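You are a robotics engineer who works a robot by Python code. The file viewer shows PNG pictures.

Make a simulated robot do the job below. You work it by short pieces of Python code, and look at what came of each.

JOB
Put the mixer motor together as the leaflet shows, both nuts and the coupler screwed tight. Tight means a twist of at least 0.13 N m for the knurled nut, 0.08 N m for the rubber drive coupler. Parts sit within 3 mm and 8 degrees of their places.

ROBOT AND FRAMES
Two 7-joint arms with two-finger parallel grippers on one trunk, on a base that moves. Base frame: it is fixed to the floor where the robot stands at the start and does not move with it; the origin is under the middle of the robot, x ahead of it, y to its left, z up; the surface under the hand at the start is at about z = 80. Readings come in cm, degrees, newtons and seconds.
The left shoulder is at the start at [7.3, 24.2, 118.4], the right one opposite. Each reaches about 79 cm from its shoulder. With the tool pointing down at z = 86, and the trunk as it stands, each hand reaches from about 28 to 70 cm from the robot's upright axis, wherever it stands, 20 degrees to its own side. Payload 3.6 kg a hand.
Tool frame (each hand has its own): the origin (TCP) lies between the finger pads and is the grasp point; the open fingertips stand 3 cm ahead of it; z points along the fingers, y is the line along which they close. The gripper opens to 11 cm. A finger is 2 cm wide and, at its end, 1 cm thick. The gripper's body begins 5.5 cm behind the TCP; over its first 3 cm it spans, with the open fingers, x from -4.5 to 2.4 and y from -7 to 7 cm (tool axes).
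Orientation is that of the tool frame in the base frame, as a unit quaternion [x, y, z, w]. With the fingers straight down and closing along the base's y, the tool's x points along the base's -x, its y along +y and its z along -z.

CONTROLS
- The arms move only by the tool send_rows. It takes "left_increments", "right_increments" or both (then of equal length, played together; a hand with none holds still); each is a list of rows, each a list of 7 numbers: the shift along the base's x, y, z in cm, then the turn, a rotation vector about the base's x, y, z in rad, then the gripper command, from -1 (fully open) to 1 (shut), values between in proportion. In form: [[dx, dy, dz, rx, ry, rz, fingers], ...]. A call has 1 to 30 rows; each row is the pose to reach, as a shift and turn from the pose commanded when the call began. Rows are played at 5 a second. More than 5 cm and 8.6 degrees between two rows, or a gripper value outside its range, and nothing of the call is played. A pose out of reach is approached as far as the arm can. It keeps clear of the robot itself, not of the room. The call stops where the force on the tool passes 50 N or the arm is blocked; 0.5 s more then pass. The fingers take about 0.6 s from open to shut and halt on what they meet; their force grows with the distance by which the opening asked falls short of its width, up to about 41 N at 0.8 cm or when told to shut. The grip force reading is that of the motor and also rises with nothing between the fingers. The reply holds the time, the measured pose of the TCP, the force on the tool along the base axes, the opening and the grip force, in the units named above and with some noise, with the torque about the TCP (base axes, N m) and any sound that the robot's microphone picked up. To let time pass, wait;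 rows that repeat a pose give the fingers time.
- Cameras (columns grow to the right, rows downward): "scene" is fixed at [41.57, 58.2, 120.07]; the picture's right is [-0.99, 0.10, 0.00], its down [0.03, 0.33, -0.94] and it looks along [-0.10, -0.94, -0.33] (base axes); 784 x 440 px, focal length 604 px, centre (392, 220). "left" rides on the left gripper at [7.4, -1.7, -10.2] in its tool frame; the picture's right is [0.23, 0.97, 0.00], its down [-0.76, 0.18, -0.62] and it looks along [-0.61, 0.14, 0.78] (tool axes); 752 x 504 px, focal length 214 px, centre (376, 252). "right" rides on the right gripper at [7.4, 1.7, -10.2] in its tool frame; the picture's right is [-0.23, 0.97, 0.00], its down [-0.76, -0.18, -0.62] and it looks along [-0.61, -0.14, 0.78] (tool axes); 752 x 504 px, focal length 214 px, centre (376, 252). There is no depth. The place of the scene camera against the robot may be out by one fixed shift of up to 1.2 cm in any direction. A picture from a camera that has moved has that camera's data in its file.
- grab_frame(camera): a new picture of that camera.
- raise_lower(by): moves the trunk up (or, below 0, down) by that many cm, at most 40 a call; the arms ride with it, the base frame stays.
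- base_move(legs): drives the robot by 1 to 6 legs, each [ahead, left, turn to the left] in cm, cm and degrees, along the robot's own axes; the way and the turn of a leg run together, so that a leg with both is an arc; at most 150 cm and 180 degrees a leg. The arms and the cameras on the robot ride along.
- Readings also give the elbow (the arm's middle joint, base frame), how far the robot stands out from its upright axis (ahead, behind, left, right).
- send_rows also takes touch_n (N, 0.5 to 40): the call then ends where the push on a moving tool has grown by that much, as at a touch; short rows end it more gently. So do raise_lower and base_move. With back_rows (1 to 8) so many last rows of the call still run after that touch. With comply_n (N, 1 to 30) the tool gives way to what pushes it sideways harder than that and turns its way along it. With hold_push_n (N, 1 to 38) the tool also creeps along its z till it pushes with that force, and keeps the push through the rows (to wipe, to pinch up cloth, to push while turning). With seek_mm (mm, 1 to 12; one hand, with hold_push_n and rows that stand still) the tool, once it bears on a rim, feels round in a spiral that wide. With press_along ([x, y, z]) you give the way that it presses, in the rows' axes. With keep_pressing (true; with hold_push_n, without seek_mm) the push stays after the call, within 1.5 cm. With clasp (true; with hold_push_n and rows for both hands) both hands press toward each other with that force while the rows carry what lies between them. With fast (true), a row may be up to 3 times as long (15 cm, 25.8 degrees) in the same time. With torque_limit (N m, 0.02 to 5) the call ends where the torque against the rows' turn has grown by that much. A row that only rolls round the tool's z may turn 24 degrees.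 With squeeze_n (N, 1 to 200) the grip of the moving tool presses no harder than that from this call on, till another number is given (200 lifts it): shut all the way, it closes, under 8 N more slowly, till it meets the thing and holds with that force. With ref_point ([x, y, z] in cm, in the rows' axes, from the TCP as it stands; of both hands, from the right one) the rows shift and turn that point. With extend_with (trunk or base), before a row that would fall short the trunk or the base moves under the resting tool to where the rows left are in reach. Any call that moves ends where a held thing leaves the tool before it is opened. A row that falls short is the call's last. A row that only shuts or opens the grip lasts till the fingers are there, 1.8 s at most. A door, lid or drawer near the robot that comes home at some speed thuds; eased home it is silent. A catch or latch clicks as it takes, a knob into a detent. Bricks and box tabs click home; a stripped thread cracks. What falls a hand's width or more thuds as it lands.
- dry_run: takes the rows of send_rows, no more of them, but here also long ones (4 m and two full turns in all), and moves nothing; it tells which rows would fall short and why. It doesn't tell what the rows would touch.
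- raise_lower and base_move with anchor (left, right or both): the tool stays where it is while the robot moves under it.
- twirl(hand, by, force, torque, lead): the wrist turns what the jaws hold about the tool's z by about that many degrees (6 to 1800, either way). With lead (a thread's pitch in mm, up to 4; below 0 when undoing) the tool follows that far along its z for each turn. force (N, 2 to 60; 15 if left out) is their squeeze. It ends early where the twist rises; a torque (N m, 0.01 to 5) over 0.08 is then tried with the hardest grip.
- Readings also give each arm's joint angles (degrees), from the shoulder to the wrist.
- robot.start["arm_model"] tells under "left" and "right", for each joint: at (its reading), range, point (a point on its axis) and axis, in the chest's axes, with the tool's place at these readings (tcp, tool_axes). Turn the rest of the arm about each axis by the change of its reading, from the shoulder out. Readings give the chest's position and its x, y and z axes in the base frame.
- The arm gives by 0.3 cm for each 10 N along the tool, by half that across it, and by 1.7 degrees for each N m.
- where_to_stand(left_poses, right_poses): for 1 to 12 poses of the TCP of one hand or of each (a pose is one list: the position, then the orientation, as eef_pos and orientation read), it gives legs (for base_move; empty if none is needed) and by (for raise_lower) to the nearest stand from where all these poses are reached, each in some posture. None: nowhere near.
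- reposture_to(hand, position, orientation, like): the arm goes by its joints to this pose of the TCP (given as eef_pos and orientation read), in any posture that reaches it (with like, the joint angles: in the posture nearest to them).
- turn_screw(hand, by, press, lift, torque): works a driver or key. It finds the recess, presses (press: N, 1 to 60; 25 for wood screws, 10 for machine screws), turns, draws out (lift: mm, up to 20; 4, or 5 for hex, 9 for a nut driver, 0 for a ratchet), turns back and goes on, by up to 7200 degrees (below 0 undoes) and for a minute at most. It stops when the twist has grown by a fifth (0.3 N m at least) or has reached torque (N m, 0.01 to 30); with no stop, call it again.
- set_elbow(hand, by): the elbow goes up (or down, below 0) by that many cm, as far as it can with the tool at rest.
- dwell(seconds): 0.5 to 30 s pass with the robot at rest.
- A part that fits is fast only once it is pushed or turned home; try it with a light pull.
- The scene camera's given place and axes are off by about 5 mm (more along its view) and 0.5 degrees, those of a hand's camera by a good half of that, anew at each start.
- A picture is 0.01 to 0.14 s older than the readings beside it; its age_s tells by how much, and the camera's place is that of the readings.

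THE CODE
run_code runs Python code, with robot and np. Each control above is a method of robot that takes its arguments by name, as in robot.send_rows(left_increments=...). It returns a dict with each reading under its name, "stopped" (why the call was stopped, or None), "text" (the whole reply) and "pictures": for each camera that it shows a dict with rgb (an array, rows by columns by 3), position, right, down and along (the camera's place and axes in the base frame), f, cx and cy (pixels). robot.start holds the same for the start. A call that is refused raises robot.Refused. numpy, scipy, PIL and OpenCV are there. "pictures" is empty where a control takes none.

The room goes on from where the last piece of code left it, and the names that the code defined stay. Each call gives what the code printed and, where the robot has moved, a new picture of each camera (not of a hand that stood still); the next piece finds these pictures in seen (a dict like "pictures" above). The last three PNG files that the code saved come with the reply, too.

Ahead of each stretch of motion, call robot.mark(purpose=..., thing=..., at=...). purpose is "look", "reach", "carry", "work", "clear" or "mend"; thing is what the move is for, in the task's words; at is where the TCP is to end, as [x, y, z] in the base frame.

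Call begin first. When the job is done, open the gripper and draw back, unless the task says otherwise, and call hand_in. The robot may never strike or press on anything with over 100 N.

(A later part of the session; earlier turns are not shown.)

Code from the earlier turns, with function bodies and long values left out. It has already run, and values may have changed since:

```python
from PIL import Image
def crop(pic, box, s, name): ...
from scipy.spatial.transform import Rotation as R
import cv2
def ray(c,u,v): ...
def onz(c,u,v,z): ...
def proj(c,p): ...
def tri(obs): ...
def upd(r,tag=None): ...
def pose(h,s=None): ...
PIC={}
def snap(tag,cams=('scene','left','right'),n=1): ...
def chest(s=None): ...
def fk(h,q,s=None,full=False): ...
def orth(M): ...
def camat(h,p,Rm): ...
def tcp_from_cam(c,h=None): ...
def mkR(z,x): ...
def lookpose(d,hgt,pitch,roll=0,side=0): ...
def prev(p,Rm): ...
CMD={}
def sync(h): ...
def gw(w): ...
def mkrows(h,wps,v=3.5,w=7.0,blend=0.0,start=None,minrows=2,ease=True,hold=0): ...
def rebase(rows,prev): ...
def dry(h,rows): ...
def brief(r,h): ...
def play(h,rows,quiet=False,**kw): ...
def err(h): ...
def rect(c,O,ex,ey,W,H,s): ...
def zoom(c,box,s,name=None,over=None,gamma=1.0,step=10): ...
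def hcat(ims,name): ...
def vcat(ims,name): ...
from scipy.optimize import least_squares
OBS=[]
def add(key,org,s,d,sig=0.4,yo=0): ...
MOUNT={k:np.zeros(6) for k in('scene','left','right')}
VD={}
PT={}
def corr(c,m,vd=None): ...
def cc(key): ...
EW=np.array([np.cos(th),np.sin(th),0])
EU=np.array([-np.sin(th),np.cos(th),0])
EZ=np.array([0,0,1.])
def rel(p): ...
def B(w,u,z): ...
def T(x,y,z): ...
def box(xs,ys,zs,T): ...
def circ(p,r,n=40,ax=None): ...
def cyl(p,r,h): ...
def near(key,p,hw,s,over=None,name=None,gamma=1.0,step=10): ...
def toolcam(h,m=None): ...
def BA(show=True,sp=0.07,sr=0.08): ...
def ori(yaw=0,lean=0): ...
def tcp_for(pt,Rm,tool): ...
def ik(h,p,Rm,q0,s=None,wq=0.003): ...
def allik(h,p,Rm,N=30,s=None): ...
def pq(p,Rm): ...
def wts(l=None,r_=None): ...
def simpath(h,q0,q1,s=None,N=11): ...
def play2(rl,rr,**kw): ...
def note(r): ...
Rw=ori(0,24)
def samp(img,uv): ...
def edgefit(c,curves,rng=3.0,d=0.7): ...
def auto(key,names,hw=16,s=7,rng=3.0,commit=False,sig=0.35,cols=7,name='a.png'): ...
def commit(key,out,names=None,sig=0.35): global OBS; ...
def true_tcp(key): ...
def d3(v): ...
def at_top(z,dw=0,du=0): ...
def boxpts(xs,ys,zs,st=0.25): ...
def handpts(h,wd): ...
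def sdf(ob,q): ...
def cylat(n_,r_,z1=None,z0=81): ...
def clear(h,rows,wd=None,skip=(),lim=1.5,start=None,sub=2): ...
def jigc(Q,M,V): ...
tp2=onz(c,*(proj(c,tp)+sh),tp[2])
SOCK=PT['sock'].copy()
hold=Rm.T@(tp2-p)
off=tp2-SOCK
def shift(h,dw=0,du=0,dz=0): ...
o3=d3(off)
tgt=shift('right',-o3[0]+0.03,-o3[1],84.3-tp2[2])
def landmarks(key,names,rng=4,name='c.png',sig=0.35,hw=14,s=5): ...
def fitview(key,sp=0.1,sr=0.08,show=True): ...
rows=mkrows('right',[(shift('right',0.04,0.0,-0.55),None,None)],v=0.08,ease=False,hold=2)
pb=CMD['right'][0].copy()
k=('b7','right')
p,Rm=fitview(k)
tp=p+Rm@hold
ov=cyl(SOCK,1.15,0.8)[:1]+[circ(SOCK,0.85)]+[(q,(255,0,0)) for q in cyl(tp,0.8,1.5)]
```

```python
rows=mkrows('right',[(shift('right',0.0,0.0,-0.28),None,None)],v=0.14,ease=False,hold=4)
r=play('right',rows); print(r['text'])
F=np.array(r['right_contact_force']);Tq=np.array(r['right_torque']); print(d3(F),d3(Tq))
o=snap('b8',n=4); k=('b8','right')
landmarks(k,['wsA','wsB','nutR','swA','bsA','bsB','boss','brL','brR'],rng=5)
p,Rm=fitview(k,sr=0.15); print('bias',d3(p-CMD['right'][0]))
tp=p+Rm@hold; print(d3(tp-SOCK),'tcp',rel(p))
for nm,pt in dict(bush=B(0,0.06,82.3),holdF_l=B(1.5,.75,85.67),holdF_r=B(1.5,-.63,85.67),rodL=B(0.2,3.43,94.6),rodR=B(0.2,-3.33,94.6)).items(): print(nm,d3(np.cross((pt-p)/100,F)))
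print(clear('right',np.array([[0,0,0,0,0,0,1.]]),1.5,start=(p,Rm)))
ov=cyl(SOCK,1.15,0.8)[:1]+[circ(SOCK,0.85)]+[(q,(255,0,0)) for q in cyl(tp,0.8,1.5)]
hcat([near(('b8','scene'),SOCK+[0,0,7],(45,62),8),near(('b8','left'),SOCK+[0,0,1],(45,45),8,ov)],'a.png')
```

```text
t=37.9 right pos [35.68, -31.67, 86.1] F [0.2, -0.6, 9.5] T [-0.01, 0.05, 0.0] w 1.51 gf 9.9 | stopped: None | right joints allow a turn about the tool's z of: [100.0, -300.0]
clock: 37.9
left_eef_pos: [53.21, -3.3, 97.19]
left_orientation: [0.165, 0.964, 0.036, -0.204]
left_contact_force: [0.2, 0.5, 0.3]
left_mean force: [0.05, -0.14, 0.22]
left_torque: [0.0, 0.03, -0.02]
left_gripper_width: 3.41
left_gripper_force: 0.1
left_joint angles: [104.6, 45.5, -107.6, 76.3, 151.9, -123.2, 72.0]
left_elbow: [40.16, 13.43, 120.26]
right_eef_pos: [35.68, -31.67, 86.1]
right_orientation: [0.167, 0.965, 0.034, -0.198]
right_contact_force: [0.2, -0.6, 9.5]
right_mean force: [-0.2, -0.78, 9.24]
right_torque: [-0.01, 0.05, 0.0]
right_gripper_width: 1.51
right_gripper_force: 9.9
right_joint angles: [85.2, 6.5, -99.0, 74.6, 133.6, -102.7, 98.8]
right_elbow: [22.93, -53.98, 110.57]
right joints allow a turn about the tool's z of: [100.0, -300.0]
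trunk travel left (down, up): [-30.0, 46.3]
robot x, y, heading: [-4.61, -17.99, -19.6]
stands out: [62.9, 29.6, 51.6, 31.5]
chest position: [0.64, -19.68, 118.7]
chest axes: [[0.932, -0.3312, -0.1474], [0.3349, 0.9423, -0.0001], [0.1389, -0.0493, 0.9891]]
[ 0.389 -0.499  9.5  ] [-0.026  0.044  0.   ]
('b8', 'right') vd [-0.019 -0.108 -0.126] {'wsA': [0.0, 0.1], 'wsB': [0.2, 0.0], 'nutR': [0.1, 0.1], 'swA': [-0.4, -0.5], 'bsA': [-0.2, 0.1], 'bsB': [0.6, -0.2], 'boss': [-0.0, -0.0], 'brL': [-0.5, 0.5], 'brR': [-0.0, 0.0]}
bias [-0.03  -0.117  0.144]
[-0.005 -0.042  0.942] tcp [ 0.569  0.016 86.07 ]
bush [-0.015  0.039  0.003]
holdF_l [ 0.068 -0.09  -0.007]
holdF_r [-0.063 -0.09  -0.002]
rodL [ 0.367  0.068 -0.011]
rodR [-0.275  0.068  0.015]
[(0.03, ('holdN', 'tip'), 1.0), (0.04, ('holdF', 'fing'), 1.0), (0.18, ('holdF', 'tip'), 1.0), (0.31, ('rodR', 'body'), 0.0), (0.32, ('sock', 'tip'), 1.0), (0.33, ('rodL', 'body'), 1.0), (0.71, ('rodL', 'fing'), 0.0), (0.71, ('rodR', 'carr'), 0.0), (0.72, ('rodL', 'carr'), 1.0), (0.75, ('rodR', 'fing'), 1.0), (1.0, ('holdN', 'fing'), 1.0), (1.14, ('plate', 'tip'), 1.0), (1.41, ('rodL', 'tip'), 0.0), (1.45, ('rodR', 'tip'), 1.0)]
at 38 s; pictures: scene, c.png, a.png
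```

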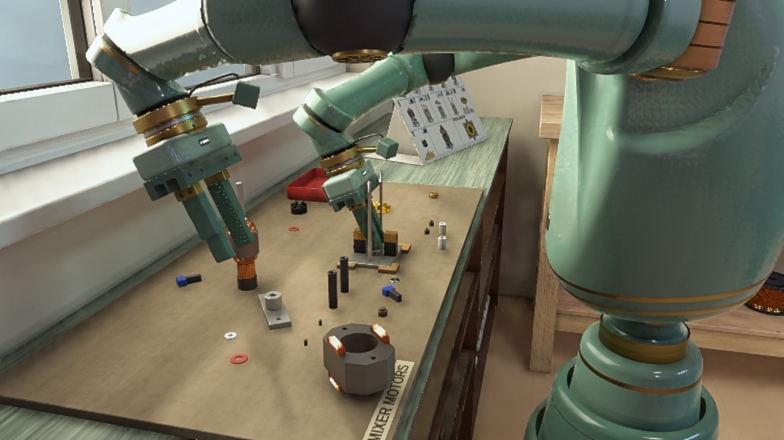

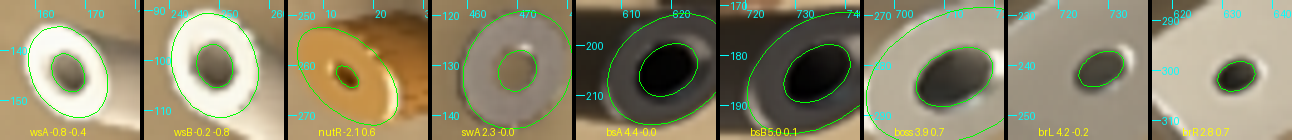

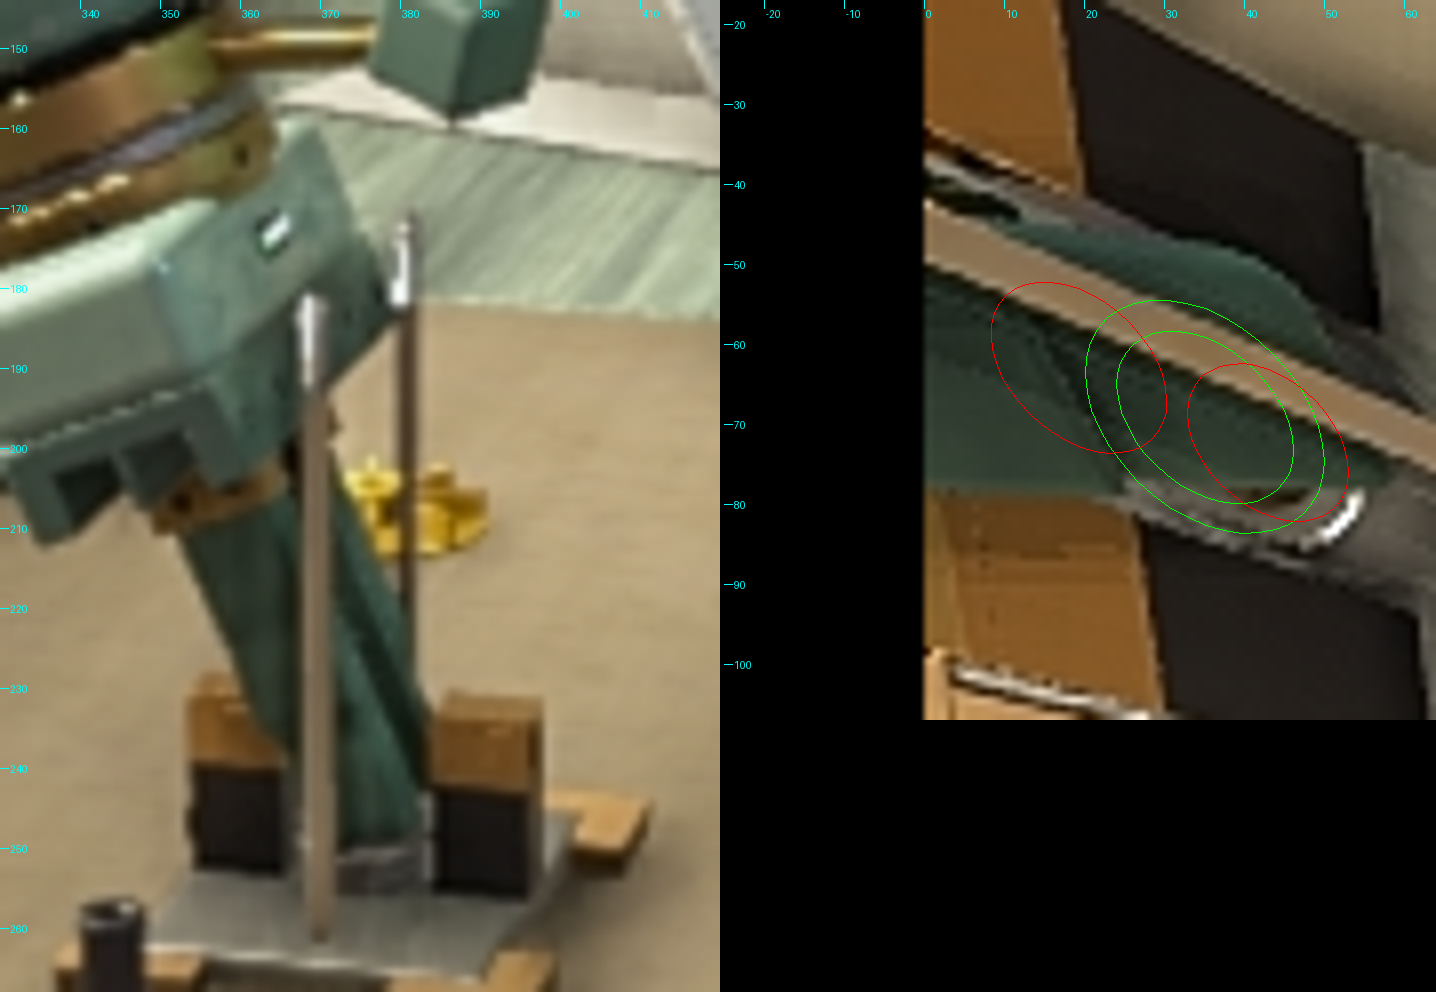

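```python
ov=[circ(SOCK,0.85),(circ(np.r_[SOCK[:2],81.78],0.85),(255,0,0)),(circ(np.r_[SOCK[:2],82.05],0.85),(0,0,255))]
ks=[('b2','right'),('b1','right'),('start','left'),('b3','right')]
vcat([hcat([near(k,SOCK,hw,int(400/2/hw),ov) for k,hw in zip(ks,(25,14,16,28))],None),hcat([near(k,SOCK,hw,int(400/2/hw),gamma=0.7) for k,hw in zip(ks,(25,14,16,28))],None)],'a.png')
```

```text
at 38 s; pictures: a.png
```

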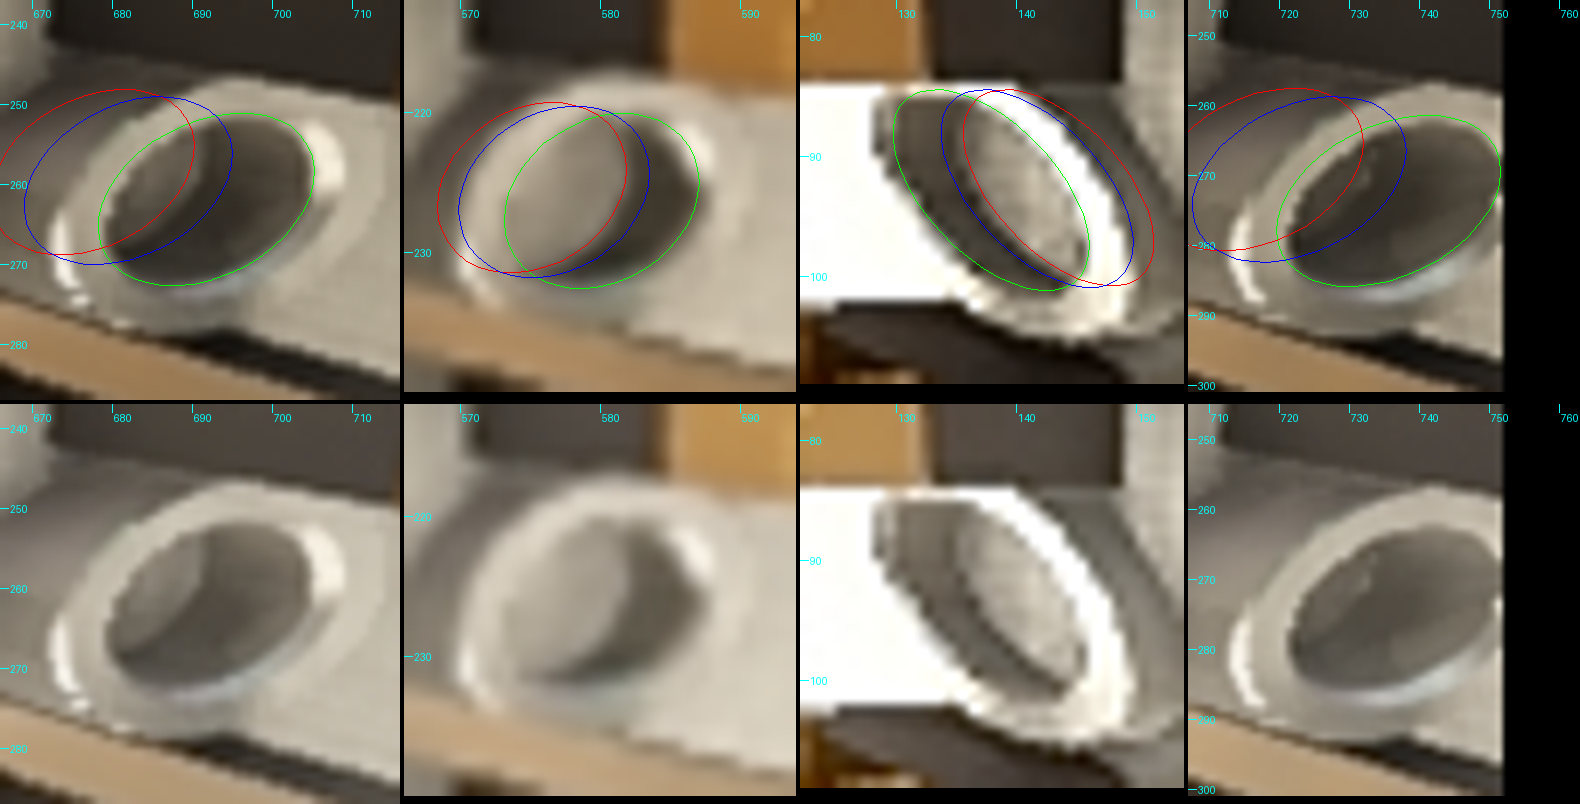

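```python
rows=mkrows('right',[(shift('right',-0.03,0.0,-0.85),None,None)],v=0.085,ease=False,hold=3)
rows=np.vstack([[0,0,0,0,0,0,1]]*2+[rows])
r=play('right',rows,squeeze_n=28,touch_n=20); print(r['text'][-600:])
def check(tag,h='right',names=('wsA','wsB','nutR','swA','bsA','bsB','boss','brL','brR'),rng=5,sr=0.15):
    o=snap(tag,n=4); k=(tag,h); landmarks(k,names,rng=rng)
    p,Rm=fitview(k,sr=sr); print('bias',d3(p-CMD[h][0]),np.degrees(d3(R.from_matrix(Rm@CMD[h][1].T).as_rotvec()))); return k,p,Rm
k,p,Rm=check('b9')
tp=p+Rm@hold; print(d3(tp-SOCK),'tcp',rel(p))
ov=cyl(SOCK,1.15,0.8)[:1]+[circ(SOCK,0.85)]+[(q,(255,0,0)) for q in cyl(tp,0.8,1.5)]
hcat([near(k,tp,(30,36),12,ov),near(k,tp,(30,36),12,gamma=0.6)],'b.png')
```

```text
t=41.3 right pos [35.83, -31.67, 86.01] F [-0.8, -0.7, 2.0] T [0.0, 0.03, 0.0] w 1.48 gf 25.6 | stopped: stopped in row 14 (right hand): the force on the tool changed by as much as was asked; the commanded pose now lies on the row's line, as far along as the tool got | right joints allow a turn about the tool's z of: [100.0, -300.0] / stopped in row 14 (right hand): the force on the tool changed by as much as was asked; the commanded pose now lies on the row's line, as far along as the tool got
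er_force: 25.6
right_joint angles: [85.2, 6.3, -99.0, 74.2, 133.7, -102.8, 98.7]
right_elbow: [23.12, -53.89, 110.84]
right joints allow a turn about the tool's z of: [100.0, -300.0]
trunk travel left (down, up): [-30.0, 46.3]
robot x, y, heading: [-4.6, -17.98, -19.6]
stands out: [62.9, 29.6, 51.6, 31.4]
chest position: [0.66, -19.68, 118.68]
chest axes: [[0.932, -0.331, -0.1477], [0.3347, 0.9423, -0.0001], [0.1392, -0.0493, 0.989]]
stopped in row 14 (right hand): the force on the tool changed by as much as was asked; the commanded pose now lies on the row's line, as far along as the tool got
('b9', 'right') vd [ 0.02  -0.017 -0.117] {'wsA': [-0.1, -0.0], 'wsB': [0.1, -0.1], 'nutR': [0.1, 0.2], 'swA': [-0.1, -0.6], 'bsA': [0.2, -0.0], 'bsB': [-0.1, 0.2], 'boss': [0.3, -0.2], 'brL': [-0.2, 0.3], 'brR': [-0.2, 0.1]}
bias [-0.    -0.025 -0.12 ] [-0.014  0.082 -0.102]
[0.146 0.015 0.943] tcp [ 0.719  0.075 86.071]
at 41 s; pictures: scene, c.png, b.png
```

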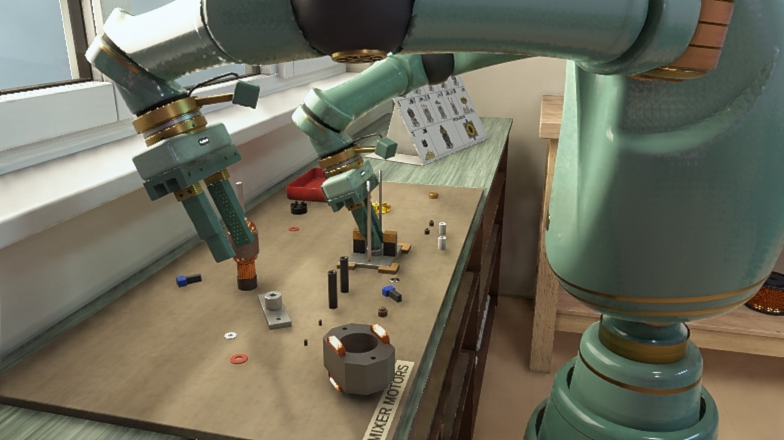

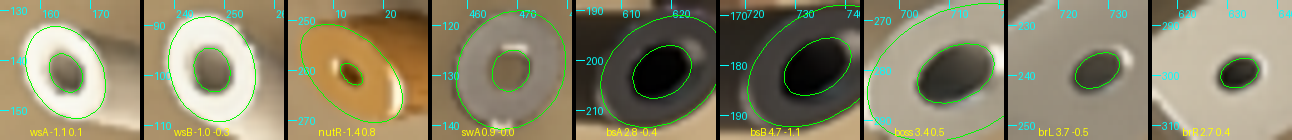

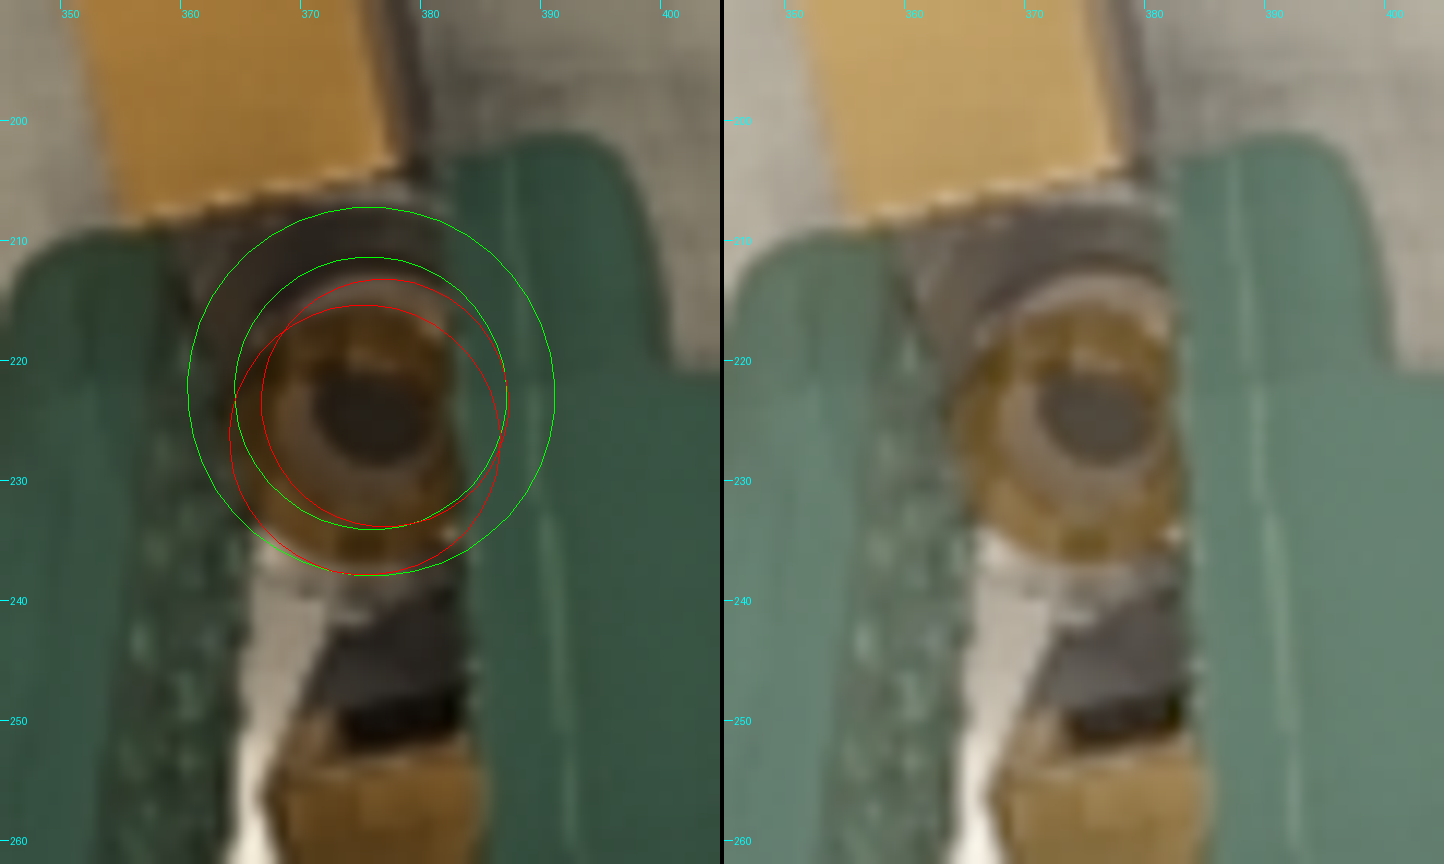

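```python
def fingov(p,Rm,wd,zt=3.0,a=0.96):
    T=lambda x,y,z:p+Rm@np.array([x,y,z]); o=[]
    for s_ in(-1,1): o+=box((-a,a),(s_*wd/2,s_*(wd/2+1)),(0.5,zt),T)
    return o
ov=[(q,(255,255,0)) for q in fingov(p,Rm,1.5)]+cyl(SOCK,1.15,0.8)
ob=auto(('b9','left'),['swA','bsA','bsB','nutL','stL','stR','rwB','boss','brL','brR'],name=None); commit(('b9','left'),ob); fitview(('b9','left'))
vcat([hcat([near(('b9','scene'),SOCK+[0,0,1],(22,20),16,ov),near(('b9','scene'),SOCK+[0,0,1],(22,20),16,gamma=0.6)],None),
hcat([near(('b9','left'),SOCK,(35,28),10,ov),near(('b9','left'),SOCK,(35,28),10,gamma=0.6)],None)],'a.png')
```

```text
('b9', 'left') vd [ 0.035 -0.151  0.128] {'swA': [-0.1, -0.2], 'bsA': [0.2, 0.1], 'bsB': [-0.1, 0.1], 'nutL': [0.1, 0.0], 'stL': [-0.0, 0.0], 'stR': [0.1, -0.1], 'rwB': [0.0, -0.1], 'boss': [-0.3, 0.0], 'brL': [-0.2, 0.1], 'brR': [0.1, 0.0]}
at 41 s; pictures: a.png
```

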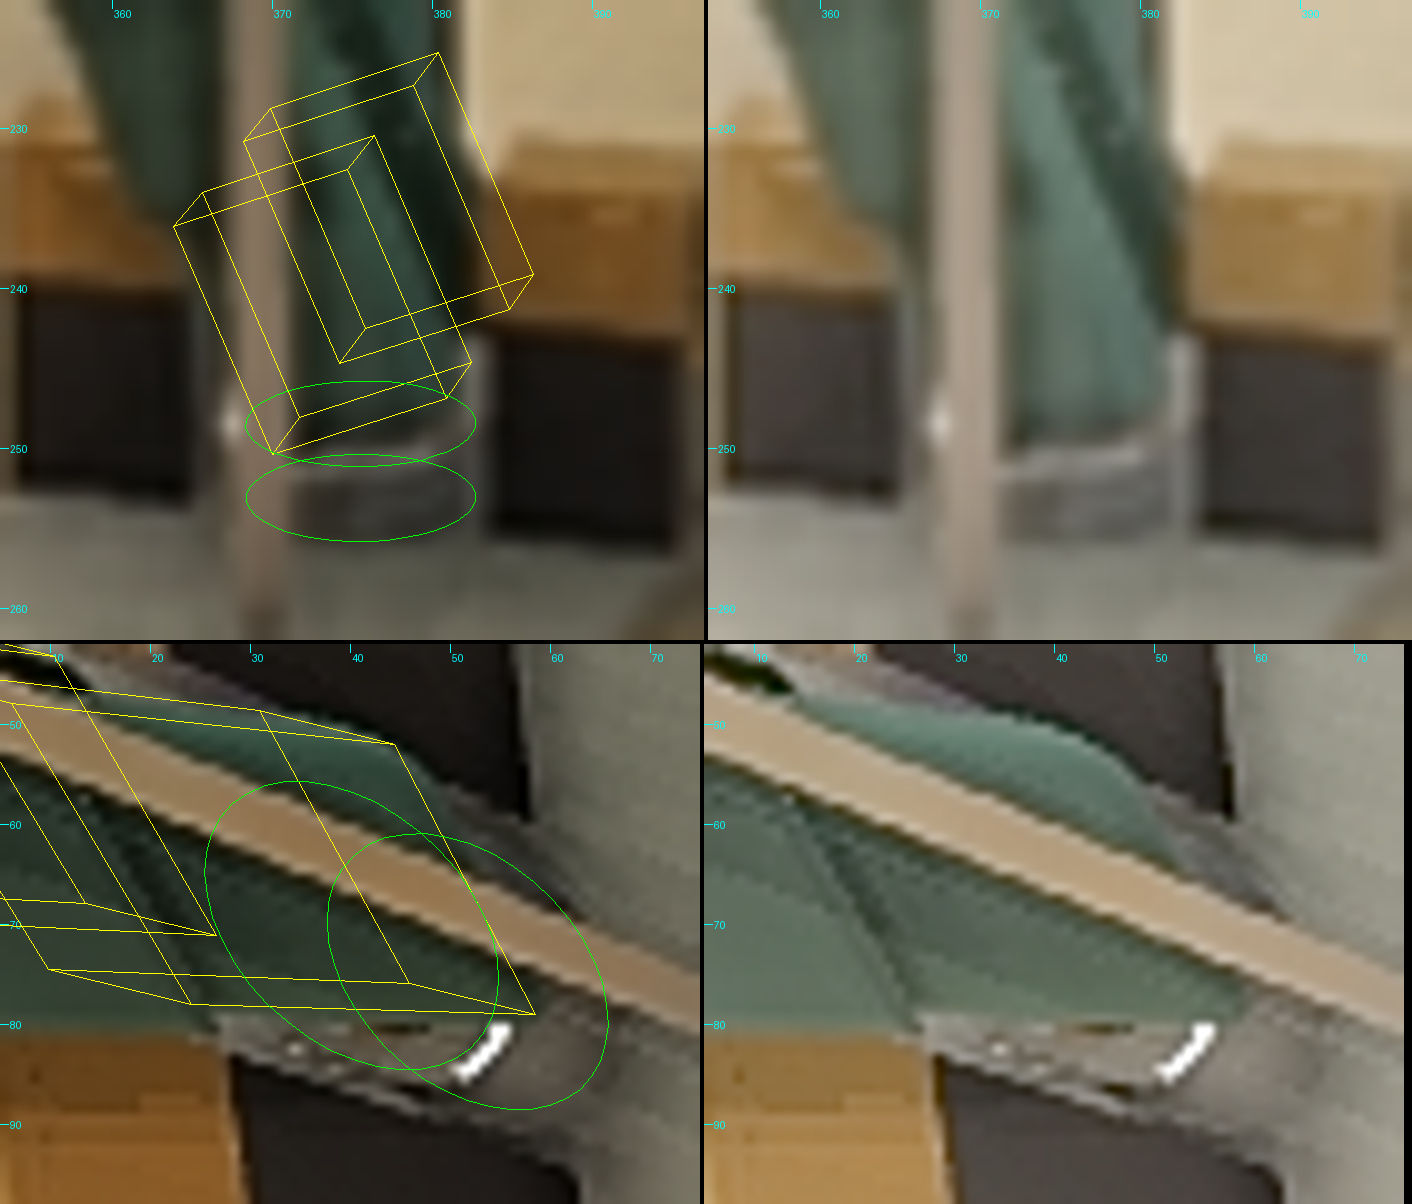

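```python
robot.mark(purpose='clear',thing='bush',at=shift('right',0.2,0,4).tolist())
g=gw(2.2)
rows=np.vstack([[0,0,0.03,0,0,0,g],mkrows('right',[(shift('right',0,0,0.1),None,g),(shift('right',0.15,0,3.2),None,g)],v=1.2)]); rows[:,6]=g
print(clear('right',rows))
r=play('right',rows)
k,p,Rm=check('b10')
ov=[(circ(np.r_[SOCK[:2],83.3],0.8),(255,0,0)),(circ(np.r_[SOCK[:2],83.56],0.8),(0,0,255)),circ(SOCK,1.15)]
vcat([hcat([near(k,SOCK,(30,26),12,ov),near(k,SOCK,(30,26),12,gamma=0.7)],None),hcat([near(('b10','scene'),SOCK+[0,0,1],(14,14),14,ov),near(('b10','scene'),SOCK+[0,0,1],(14,14),14),near(('b10','left'),SOCK,(30,24),8,ov)],None)],'a.png')
```

```text
[(-0.07, ('holdF', 'fing'), 0.0), (0.02, ('holdF', 'tip'), 0.5), (0.15, ('holdN', 'tip'), 0.5), (0.28, ('rodL', 'fing'), 3.0), (0.44, ('sock', 'tip'), 0.0), (0.46, ('rodL', 'body'), 1.0), (0.47, ('rodR', 'body'), 1.0), (0.48, ('rodR', 'fing'), 5.5), (0.79, ('rodR', 'carr'), 1.0), (0.8, ('rodL', 'carr'), 1.0), (0.98, ('rodL', 'tip'), 6.0), (1.18, ('holdN', 'fing'), 0.0), (1.18, ('rodR', 'tip'), 1.0), (1.26, ('plate', 'tip'), 0.0)]
t=43.2 right pos [35.86, -31.69, 89.2] F [-0.3, 0.0, -0.8] T [0.01, 0.01, 0.0] w 2.19 gf 0.1 | stopped: None | right joints allow a turn about the tool's z of: [100.0, -310.0]
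('b10', 'right') vd [ 0.061 -0.247  0.003] {'wsA': [-0.2, -0.2], 'wsB': [-0.0, -0.3], 'nutR': [0.1, 0.0], 'swA': [-0.2, 0.8], 'bsA': [0.1, 0.2], 'bsB': [-0.1, 0.1], 'boss': [0.2, -0.4], 'brL': [0.0, 0.0], 'brR': [-0.0, -0.1]}
bias [-0.028 -0.094 -0.221] [-0.045  0.111 -0.143]
at 43 s; pictures: scene, right, c.png, a.png
```

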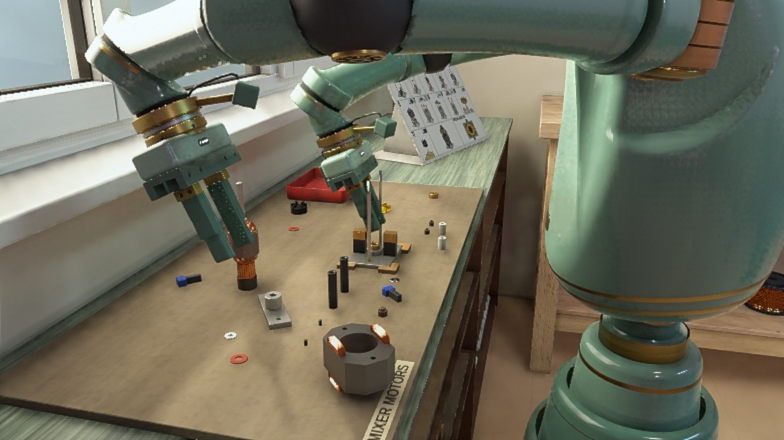

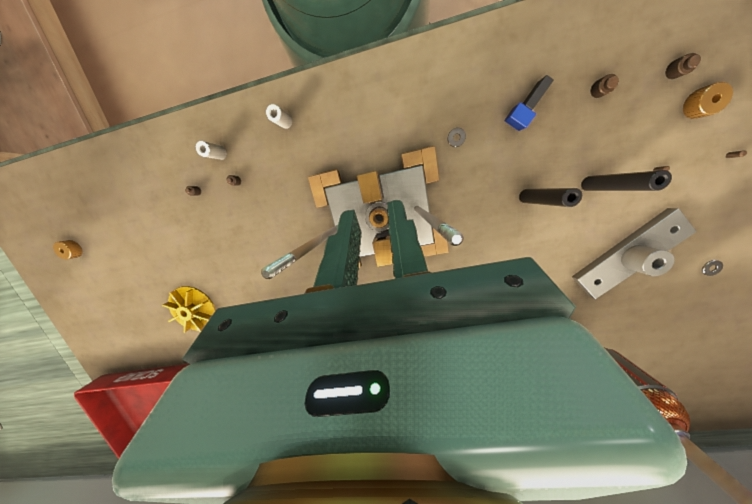

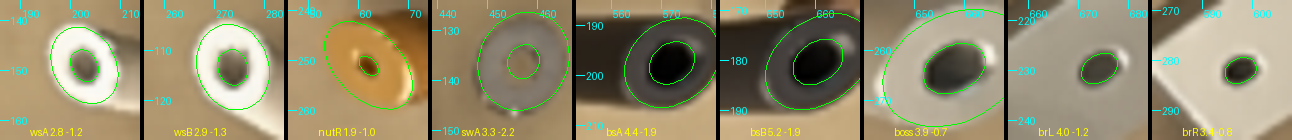

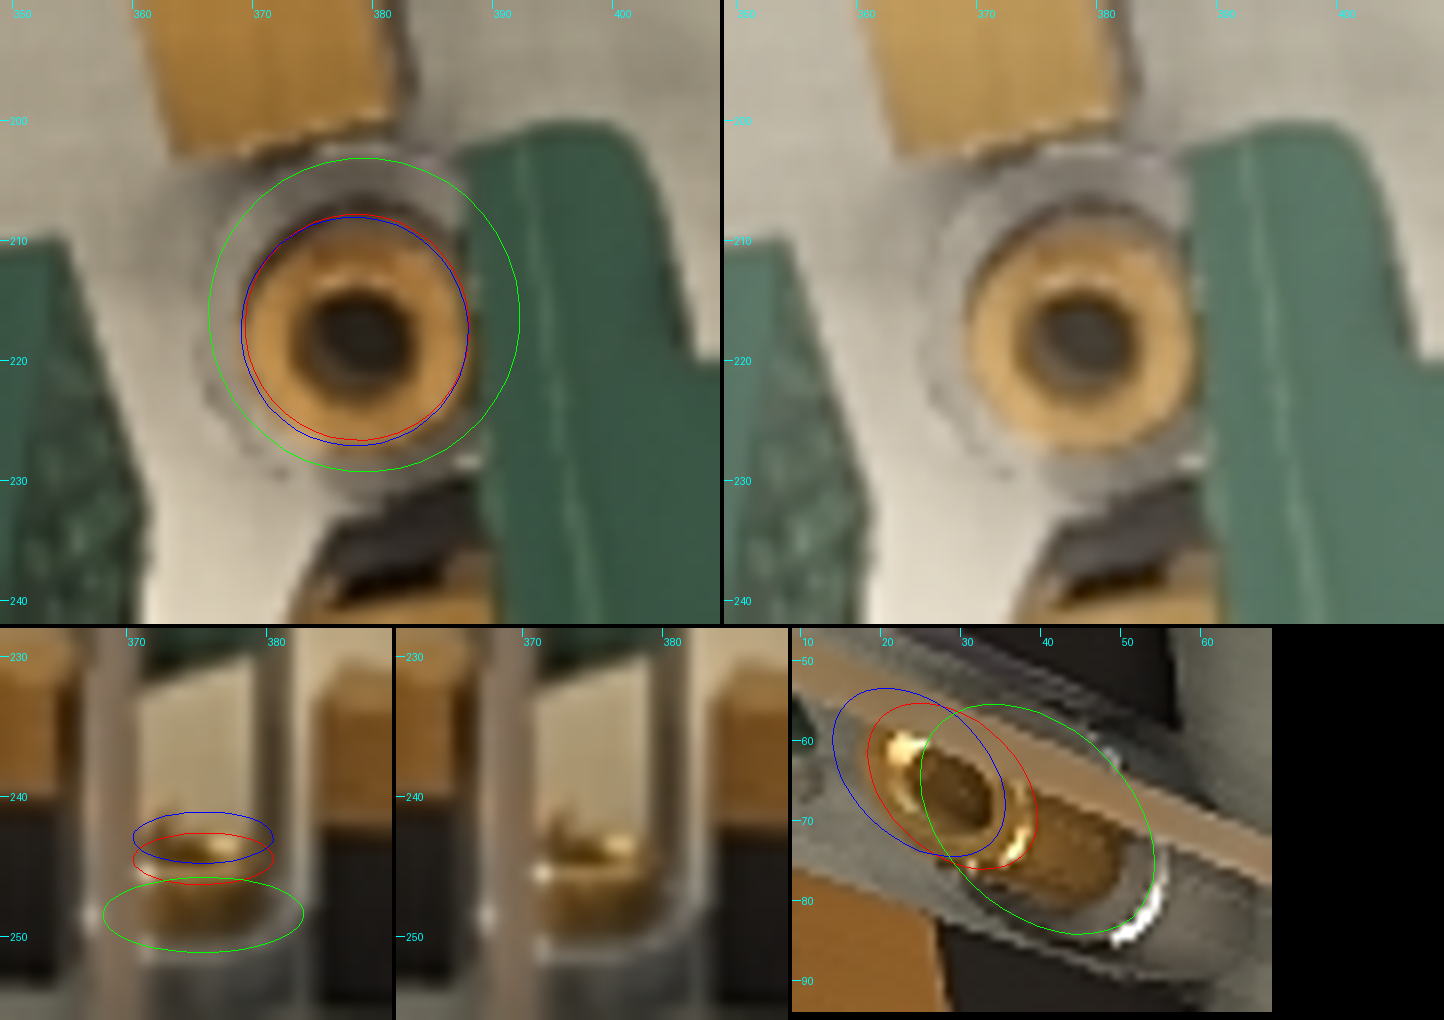

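```python
ob=auto(('b10','right'),['sock'],name=None); c=cc(('b10','right'))
tb=np.r_[SOCK[:2],83.3]; sh=edgefit(c,[circ(tb,0.8),circ(tb,0.43)]); BUSH=onz(c,*(proj(c,tb)+sh),83.3); print('bush now',rel(BUSH))
Rp=R.from_rotvec(EW*np.radians(22)).as_matrix()@ori(0,15)
pp=B(3,-20,96)
c=camat('right',pp,Rp); print(rel(c['position']),d3(Rp[:,2]))
im=PIC['b10','right']['rgb'].copy()
for a,b in((B(0,3.4,82),B(0,3.4,94.6)),(B(0,-3.4,82),B(0,-3.4,94.6)),(B(0,0,83),B(0,0,97.4)),(B(-6,0,85),B(6,0,85))):
    q=proj(c,[a,b]).astype(int); cv2.line(im,tuple(q[0]),tuple(q[1]),(255,0,0),1); print(q.tolist())
Image.fromarray(im).save('a.png')
rr=mkrows('right',[(shift('right',0.5,0,11),None,None),(B(2,-8,100.5),None,None),(pp,Rp,gw(2.6))],blend=1)
print(clear('right',rr),dry('right',rr))
pL,RL=true_tcp(('b9','left')); biasL=pL-CMD['left'][0]; print(d3(biasL),np.degrees(d3(R.from_matrix(RL@CMD['left'][1].T).as_rotvec())),np.degrees(d3(R.from_matrix(Rw@CMD['left'][1].T).as_rotvec())))
```

```text
bush now [ 0.124  0.02  83.3  ]
[ -1.508 -22.814 107.555] [-0.259  0.362 -0.896]
[[498, 143], [623, 120]]
[[455, 153], [562, 136]]
[[483, 147], [644, 119]]
[[495, 85], [496, 195]]
[(0.28, ('rodL', 'fing'), 1.5), (0.48, ('rodR', 'fing'), 1.0), (0.94, ('rodR', 'carr'), 0.0), (0.94, ('rodR', 'tip'), 3.5), (0.95, ('rodL', 'carr'), 0.0), (0.98, ('rodL', 'body'), 0.0), (0.98, ('rodL', 'tip'), 3.0), (0.99, ('rodR', 'body'), 0.0), (1.09, ('holdF', 'tip'), 0.0), (1.39, ('holdN', 'tip'), 0.0)] every row is in reach
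[ 0.064 -0.049 -0.037] [-0.043  0.079 -0.017] [-0.041  0.091 -0.072]
at 43 s; pictures: scene, a.png
```

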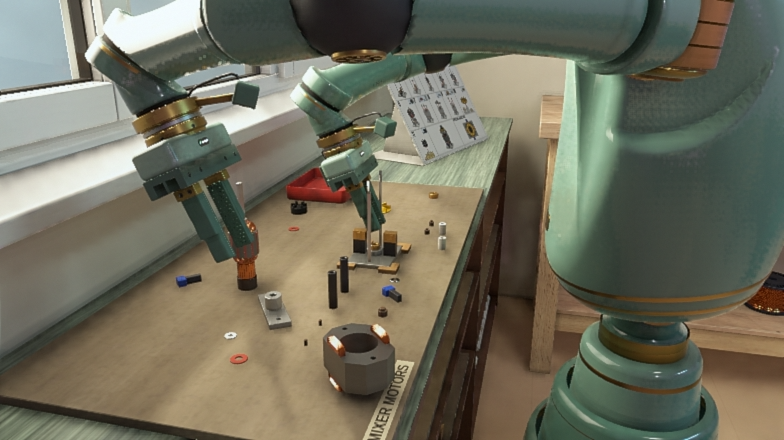

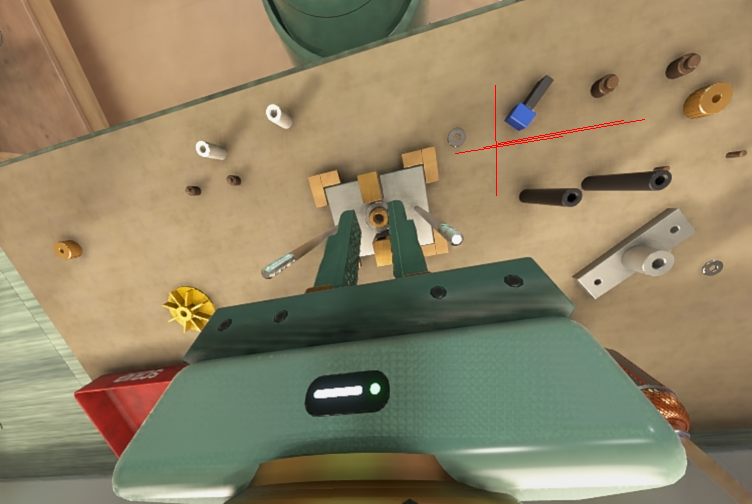

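```python
pp=B(-3,-20,96)
rr=mkrows('right',[(shift('right',3.2,0,7.5),None,None),(B(3.5,-8,98),None,None),(pp,Rp,gw(2.6))],blend=1)
print(clear('right',rr),dry('right',rr))
MAT=80.99
pw=tcp_for(np.r_[PT['rwB'][:2],MAT],Rw,[-0.9,0,3.2])-biasL
rl=mkrows('left',[(pw+[0,0,1.0],Rw,gw(3.0))],v=2.5)
print(clear('left',rl),dry('left',rl))
robot.mark(purpose='reach',thing='red washer',at=pw.tolist())
r=play2(rl,rr)
k,p,Rm=check('w2','left',('rwB','boss','brL','brR','nutL','stR','bsA','bsB','swA'))
print(rel(p))
ov=[(q,(255,255,0)) for q in fingov(p,Rm,3.0)]+[circ(PT['rwB'],1.0)]
hcat([near(k,PT['rwB'],(50,40),8,ov),near(('w2','scene'),PT['rwB']+[0,0,1.5],(35,35),9,ov)],'a.png')
```

```text
[(0.28, ('rodL', 'fing'), 0.0), (0.48, ('rodR', 'fing'), 0.0), (0.94, ('rodR', 'carr'), 0.0), (0.95, ('rodL', 'carr'), 0.0), (0.98, ('rodL', 'body'), 0.0), (0.98, ('rodL', 'tip'), 1.5), (0.99, ('rodR', 'body'), 0.0), (1.09, ('holdF', 'tip'), 0.0), (1.16, ('rodR', 'tip'), 2.5), (1.39, ('holdN', 'tip'), 0.0)] every row is in reach
[(1.21, ('mat', 'tip'), 7.0)] every row is in reach
t=45.7 left pos [53.41, -3.02, 85.07] F [0.2, 0.8, -0.6] T [0.01, -0.03, 0.01] w 3.07 gf 0.1 | stopped: None | left joints allow a turn about the tool's z of: [260.0, -130.0] / right joints allow a turn about the tool's z of: [100.0, -300.0]
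t=45.7 right pos [25.46, -49.51, 95.94] F [0.2, 0.8, 0.2] T [0.04, 0.01, -0.02] w 2.58 gf 0.0 | stopped: None | left joints allow a turn about the tool's z of: [260.0, -130.0] / right joints allow a turn about the tool's z of: [100.0, -300.0]
('w2', 'left') vd [-0.041 -0.052  0.054] {'rwB': [0.5, -0.5], 'boss': [0.1, -0.0], 'brL': [-0.8, 0.6], 'brR': [-0.1, -0.2], 'nutL': [0.1, 0.1]}
bias [ 0.138 -0.001 -0.071] [-0.061  0.201  0.006]
[ 7.857 32.856 85.245]
at 46 s; pictures: scene, right, left, c.png, a.png
```

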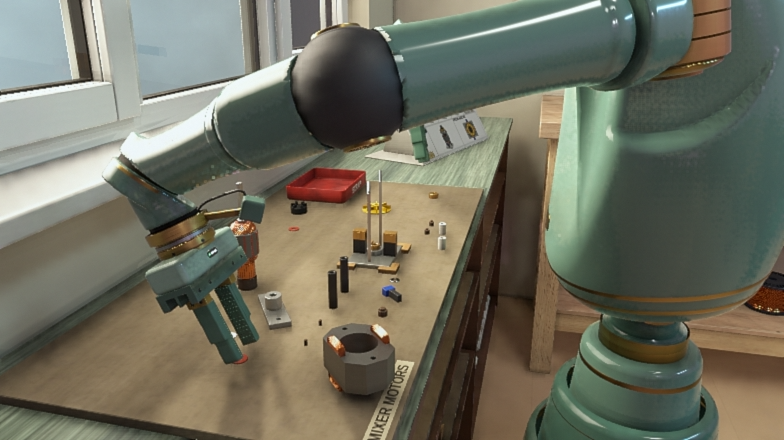

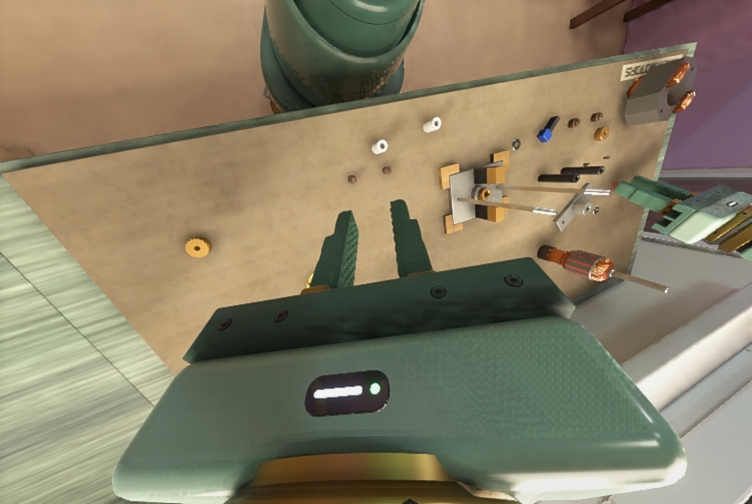

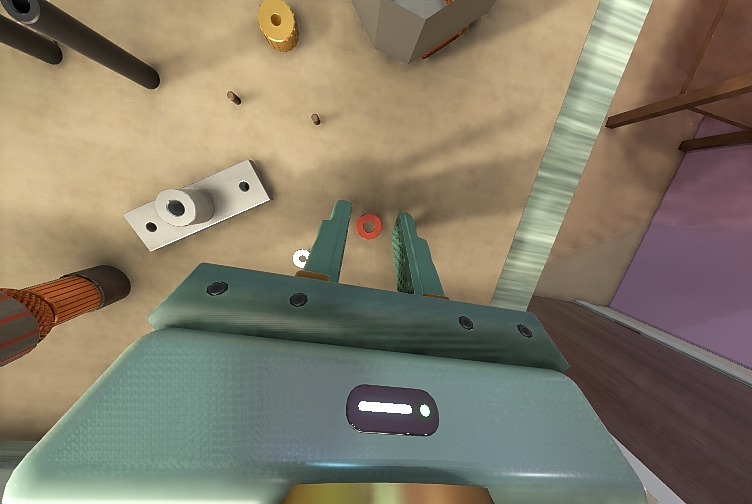

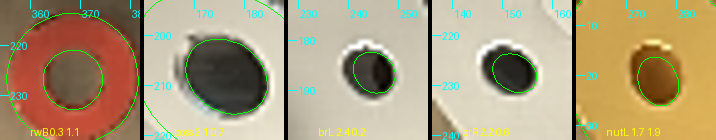

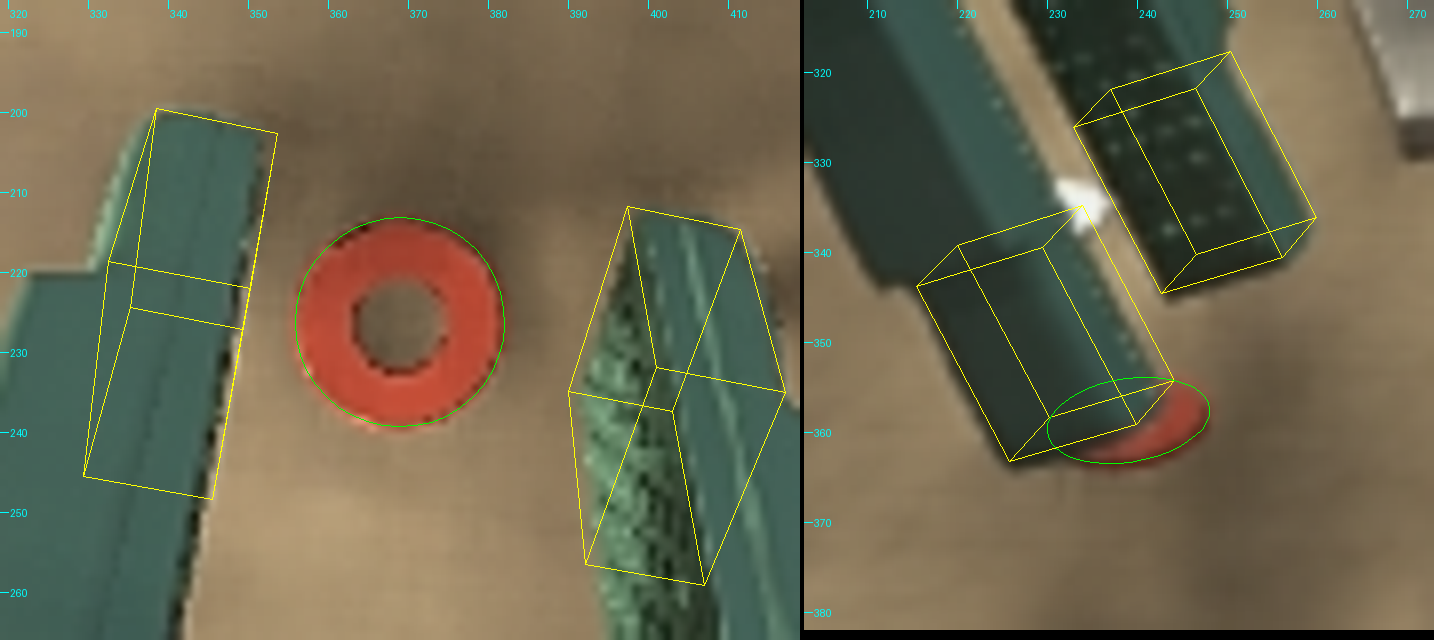

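```python
c=cc(k); wc=onz(c,*[o[2:4] for o in OBS if o[0]==k and o[1]=='rwB'][0],81.15); print(rel(wc))
corner=p+Rm@np.array([-1.0,0,3.05]); print(rel(corner)); dd=d3(wc-corner)
rows=mkrows('left',[(shift('left',dd[0]+0.07,dd[1],-0.6),None,gw(2.7)),(shift('left',dd[0]+0.07,dd[1],-1.5),None,None)],v=0.2,ease=False)
pb=CMD['left'][0].copy()
r=play('left',rows,touch_n=2); print(d3(CMD['left'][0]-pb))
k,p,Rm=check('w3','left',('boss','brL','brR','nutL'))
print(rel(p),'corner',rel(p+Rm@np.array([-0.96,0,3.0])))
ov=[(q,(255,255,0)) for q in fingov(p,Rm,2.7)]+[circ(PT['rwB'],1.0)]
hcat([near(k,PT['rwB'],(50,40),8,ov),near(('w3','scene'),PT['rwB']+[0,0,1.5],(25,25),12,ov)],'a.png')
```

```text
[ 7.352 32.782 81.15 ]
[ 7.519 32.853 82.053]
t=47.5 left pos [53.25, -3.13, 84.21] F [0.3, -1.1, 0.8] T [-0.07, 0.01, -0.01] w 2.72 gf 0.4 | stopped: stopped in row 6 (left hand): the force on the tool changed by as much as was asked; the commanded pose now lies on the row's line, as far along as the tool got | left joints allow a turn about the tool's z of: [260.0, -130.0] / stopped in row 6 (left hand): the force on the tool changed by as much as was asked; the commanded pose now lies on the row's line, as far along as the tool got
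[ 0.012 -0.138 -1.021]
('w3', 'left') vd [ 0.028 -0.018  0.087] {'boss': [-0.1, -0.1], 'brL': [-1.4, -0.1], 'brR': [0.1, 0.3], 'nutL': [0.7, 0.0]}
bias [ 0.068 -0.036  0.093] [-0.021 -0.148 -0.291]
[ 7.799 32.683 84.388] corner [ 7.457 32.681 81.257]
at 48 s; pictures: scene, left, c.png, a.png
```

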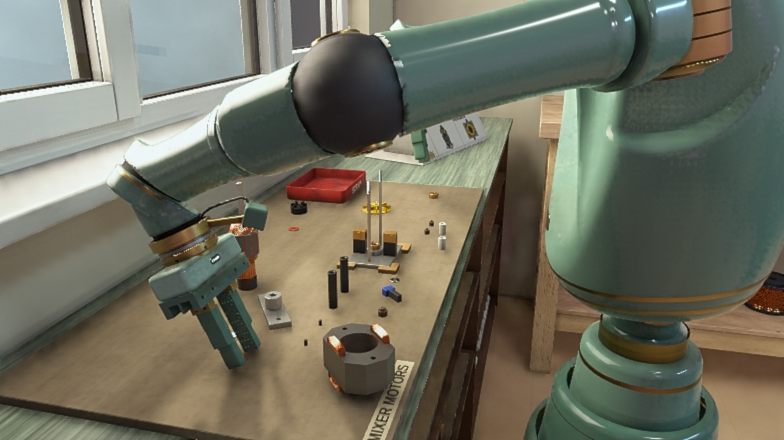

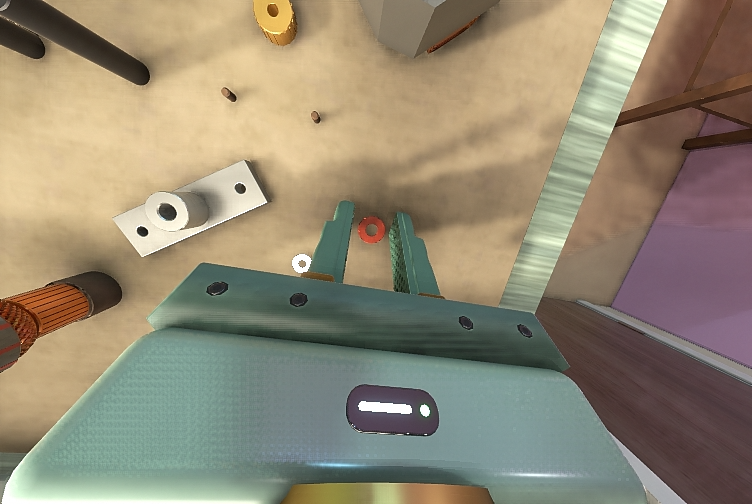

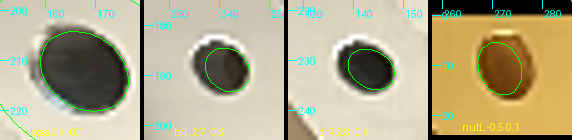

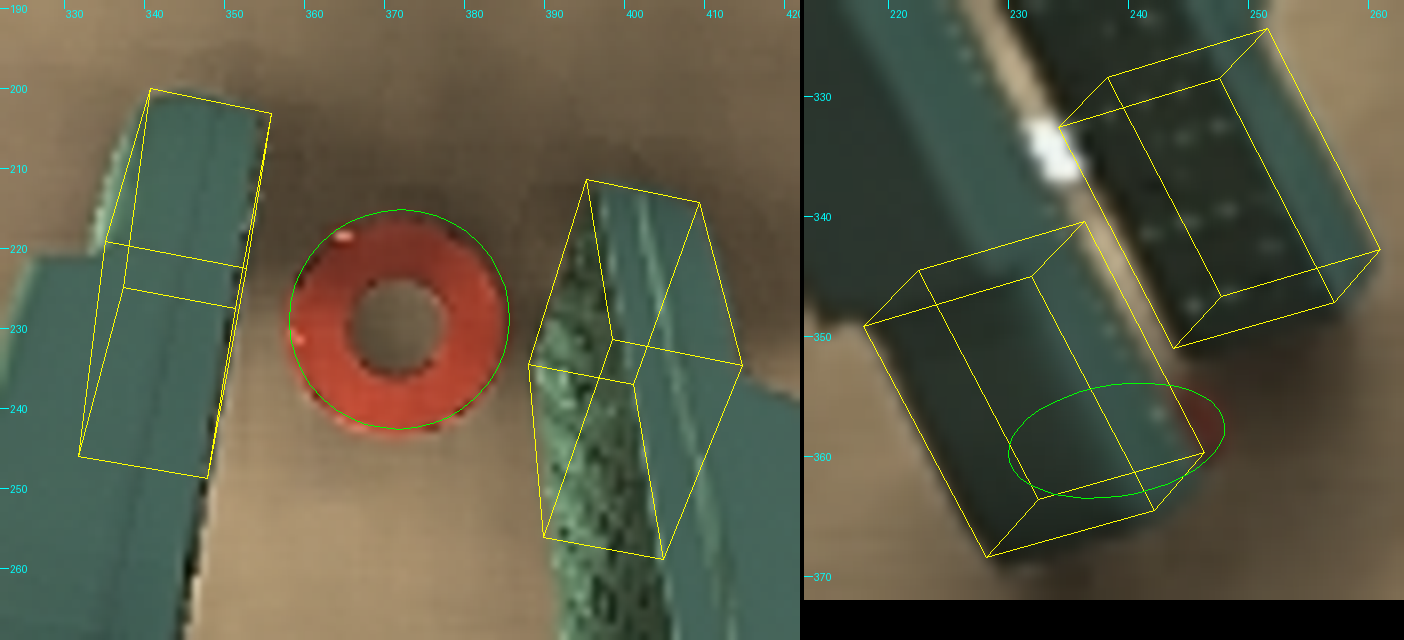

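```python
r=play('left',[[0,0,0,0,0,0,1.0]],squeeze_n=7)
o=snap('w4',n=4); k=('w4','left'); VD[k]=VD['w3','left']
hcat([near(k,PT['rwB'],(40,35),10),near(('w4','scene'),PT['rwB']+[0,0,1.5],(25,25),12)],'a.png')
```

```text
t=48.5 left pos [53.28, -3.17, 84.21] F [-0.9, -0.4, 2.2] T [0.04, 0.02, -0.02] w 1.90 gf 8.0 | stopped: None | left joints allow a turn about the tool's z of: [260.0, -130.0]
at 49 s; pictures: scene, left, a.png
```

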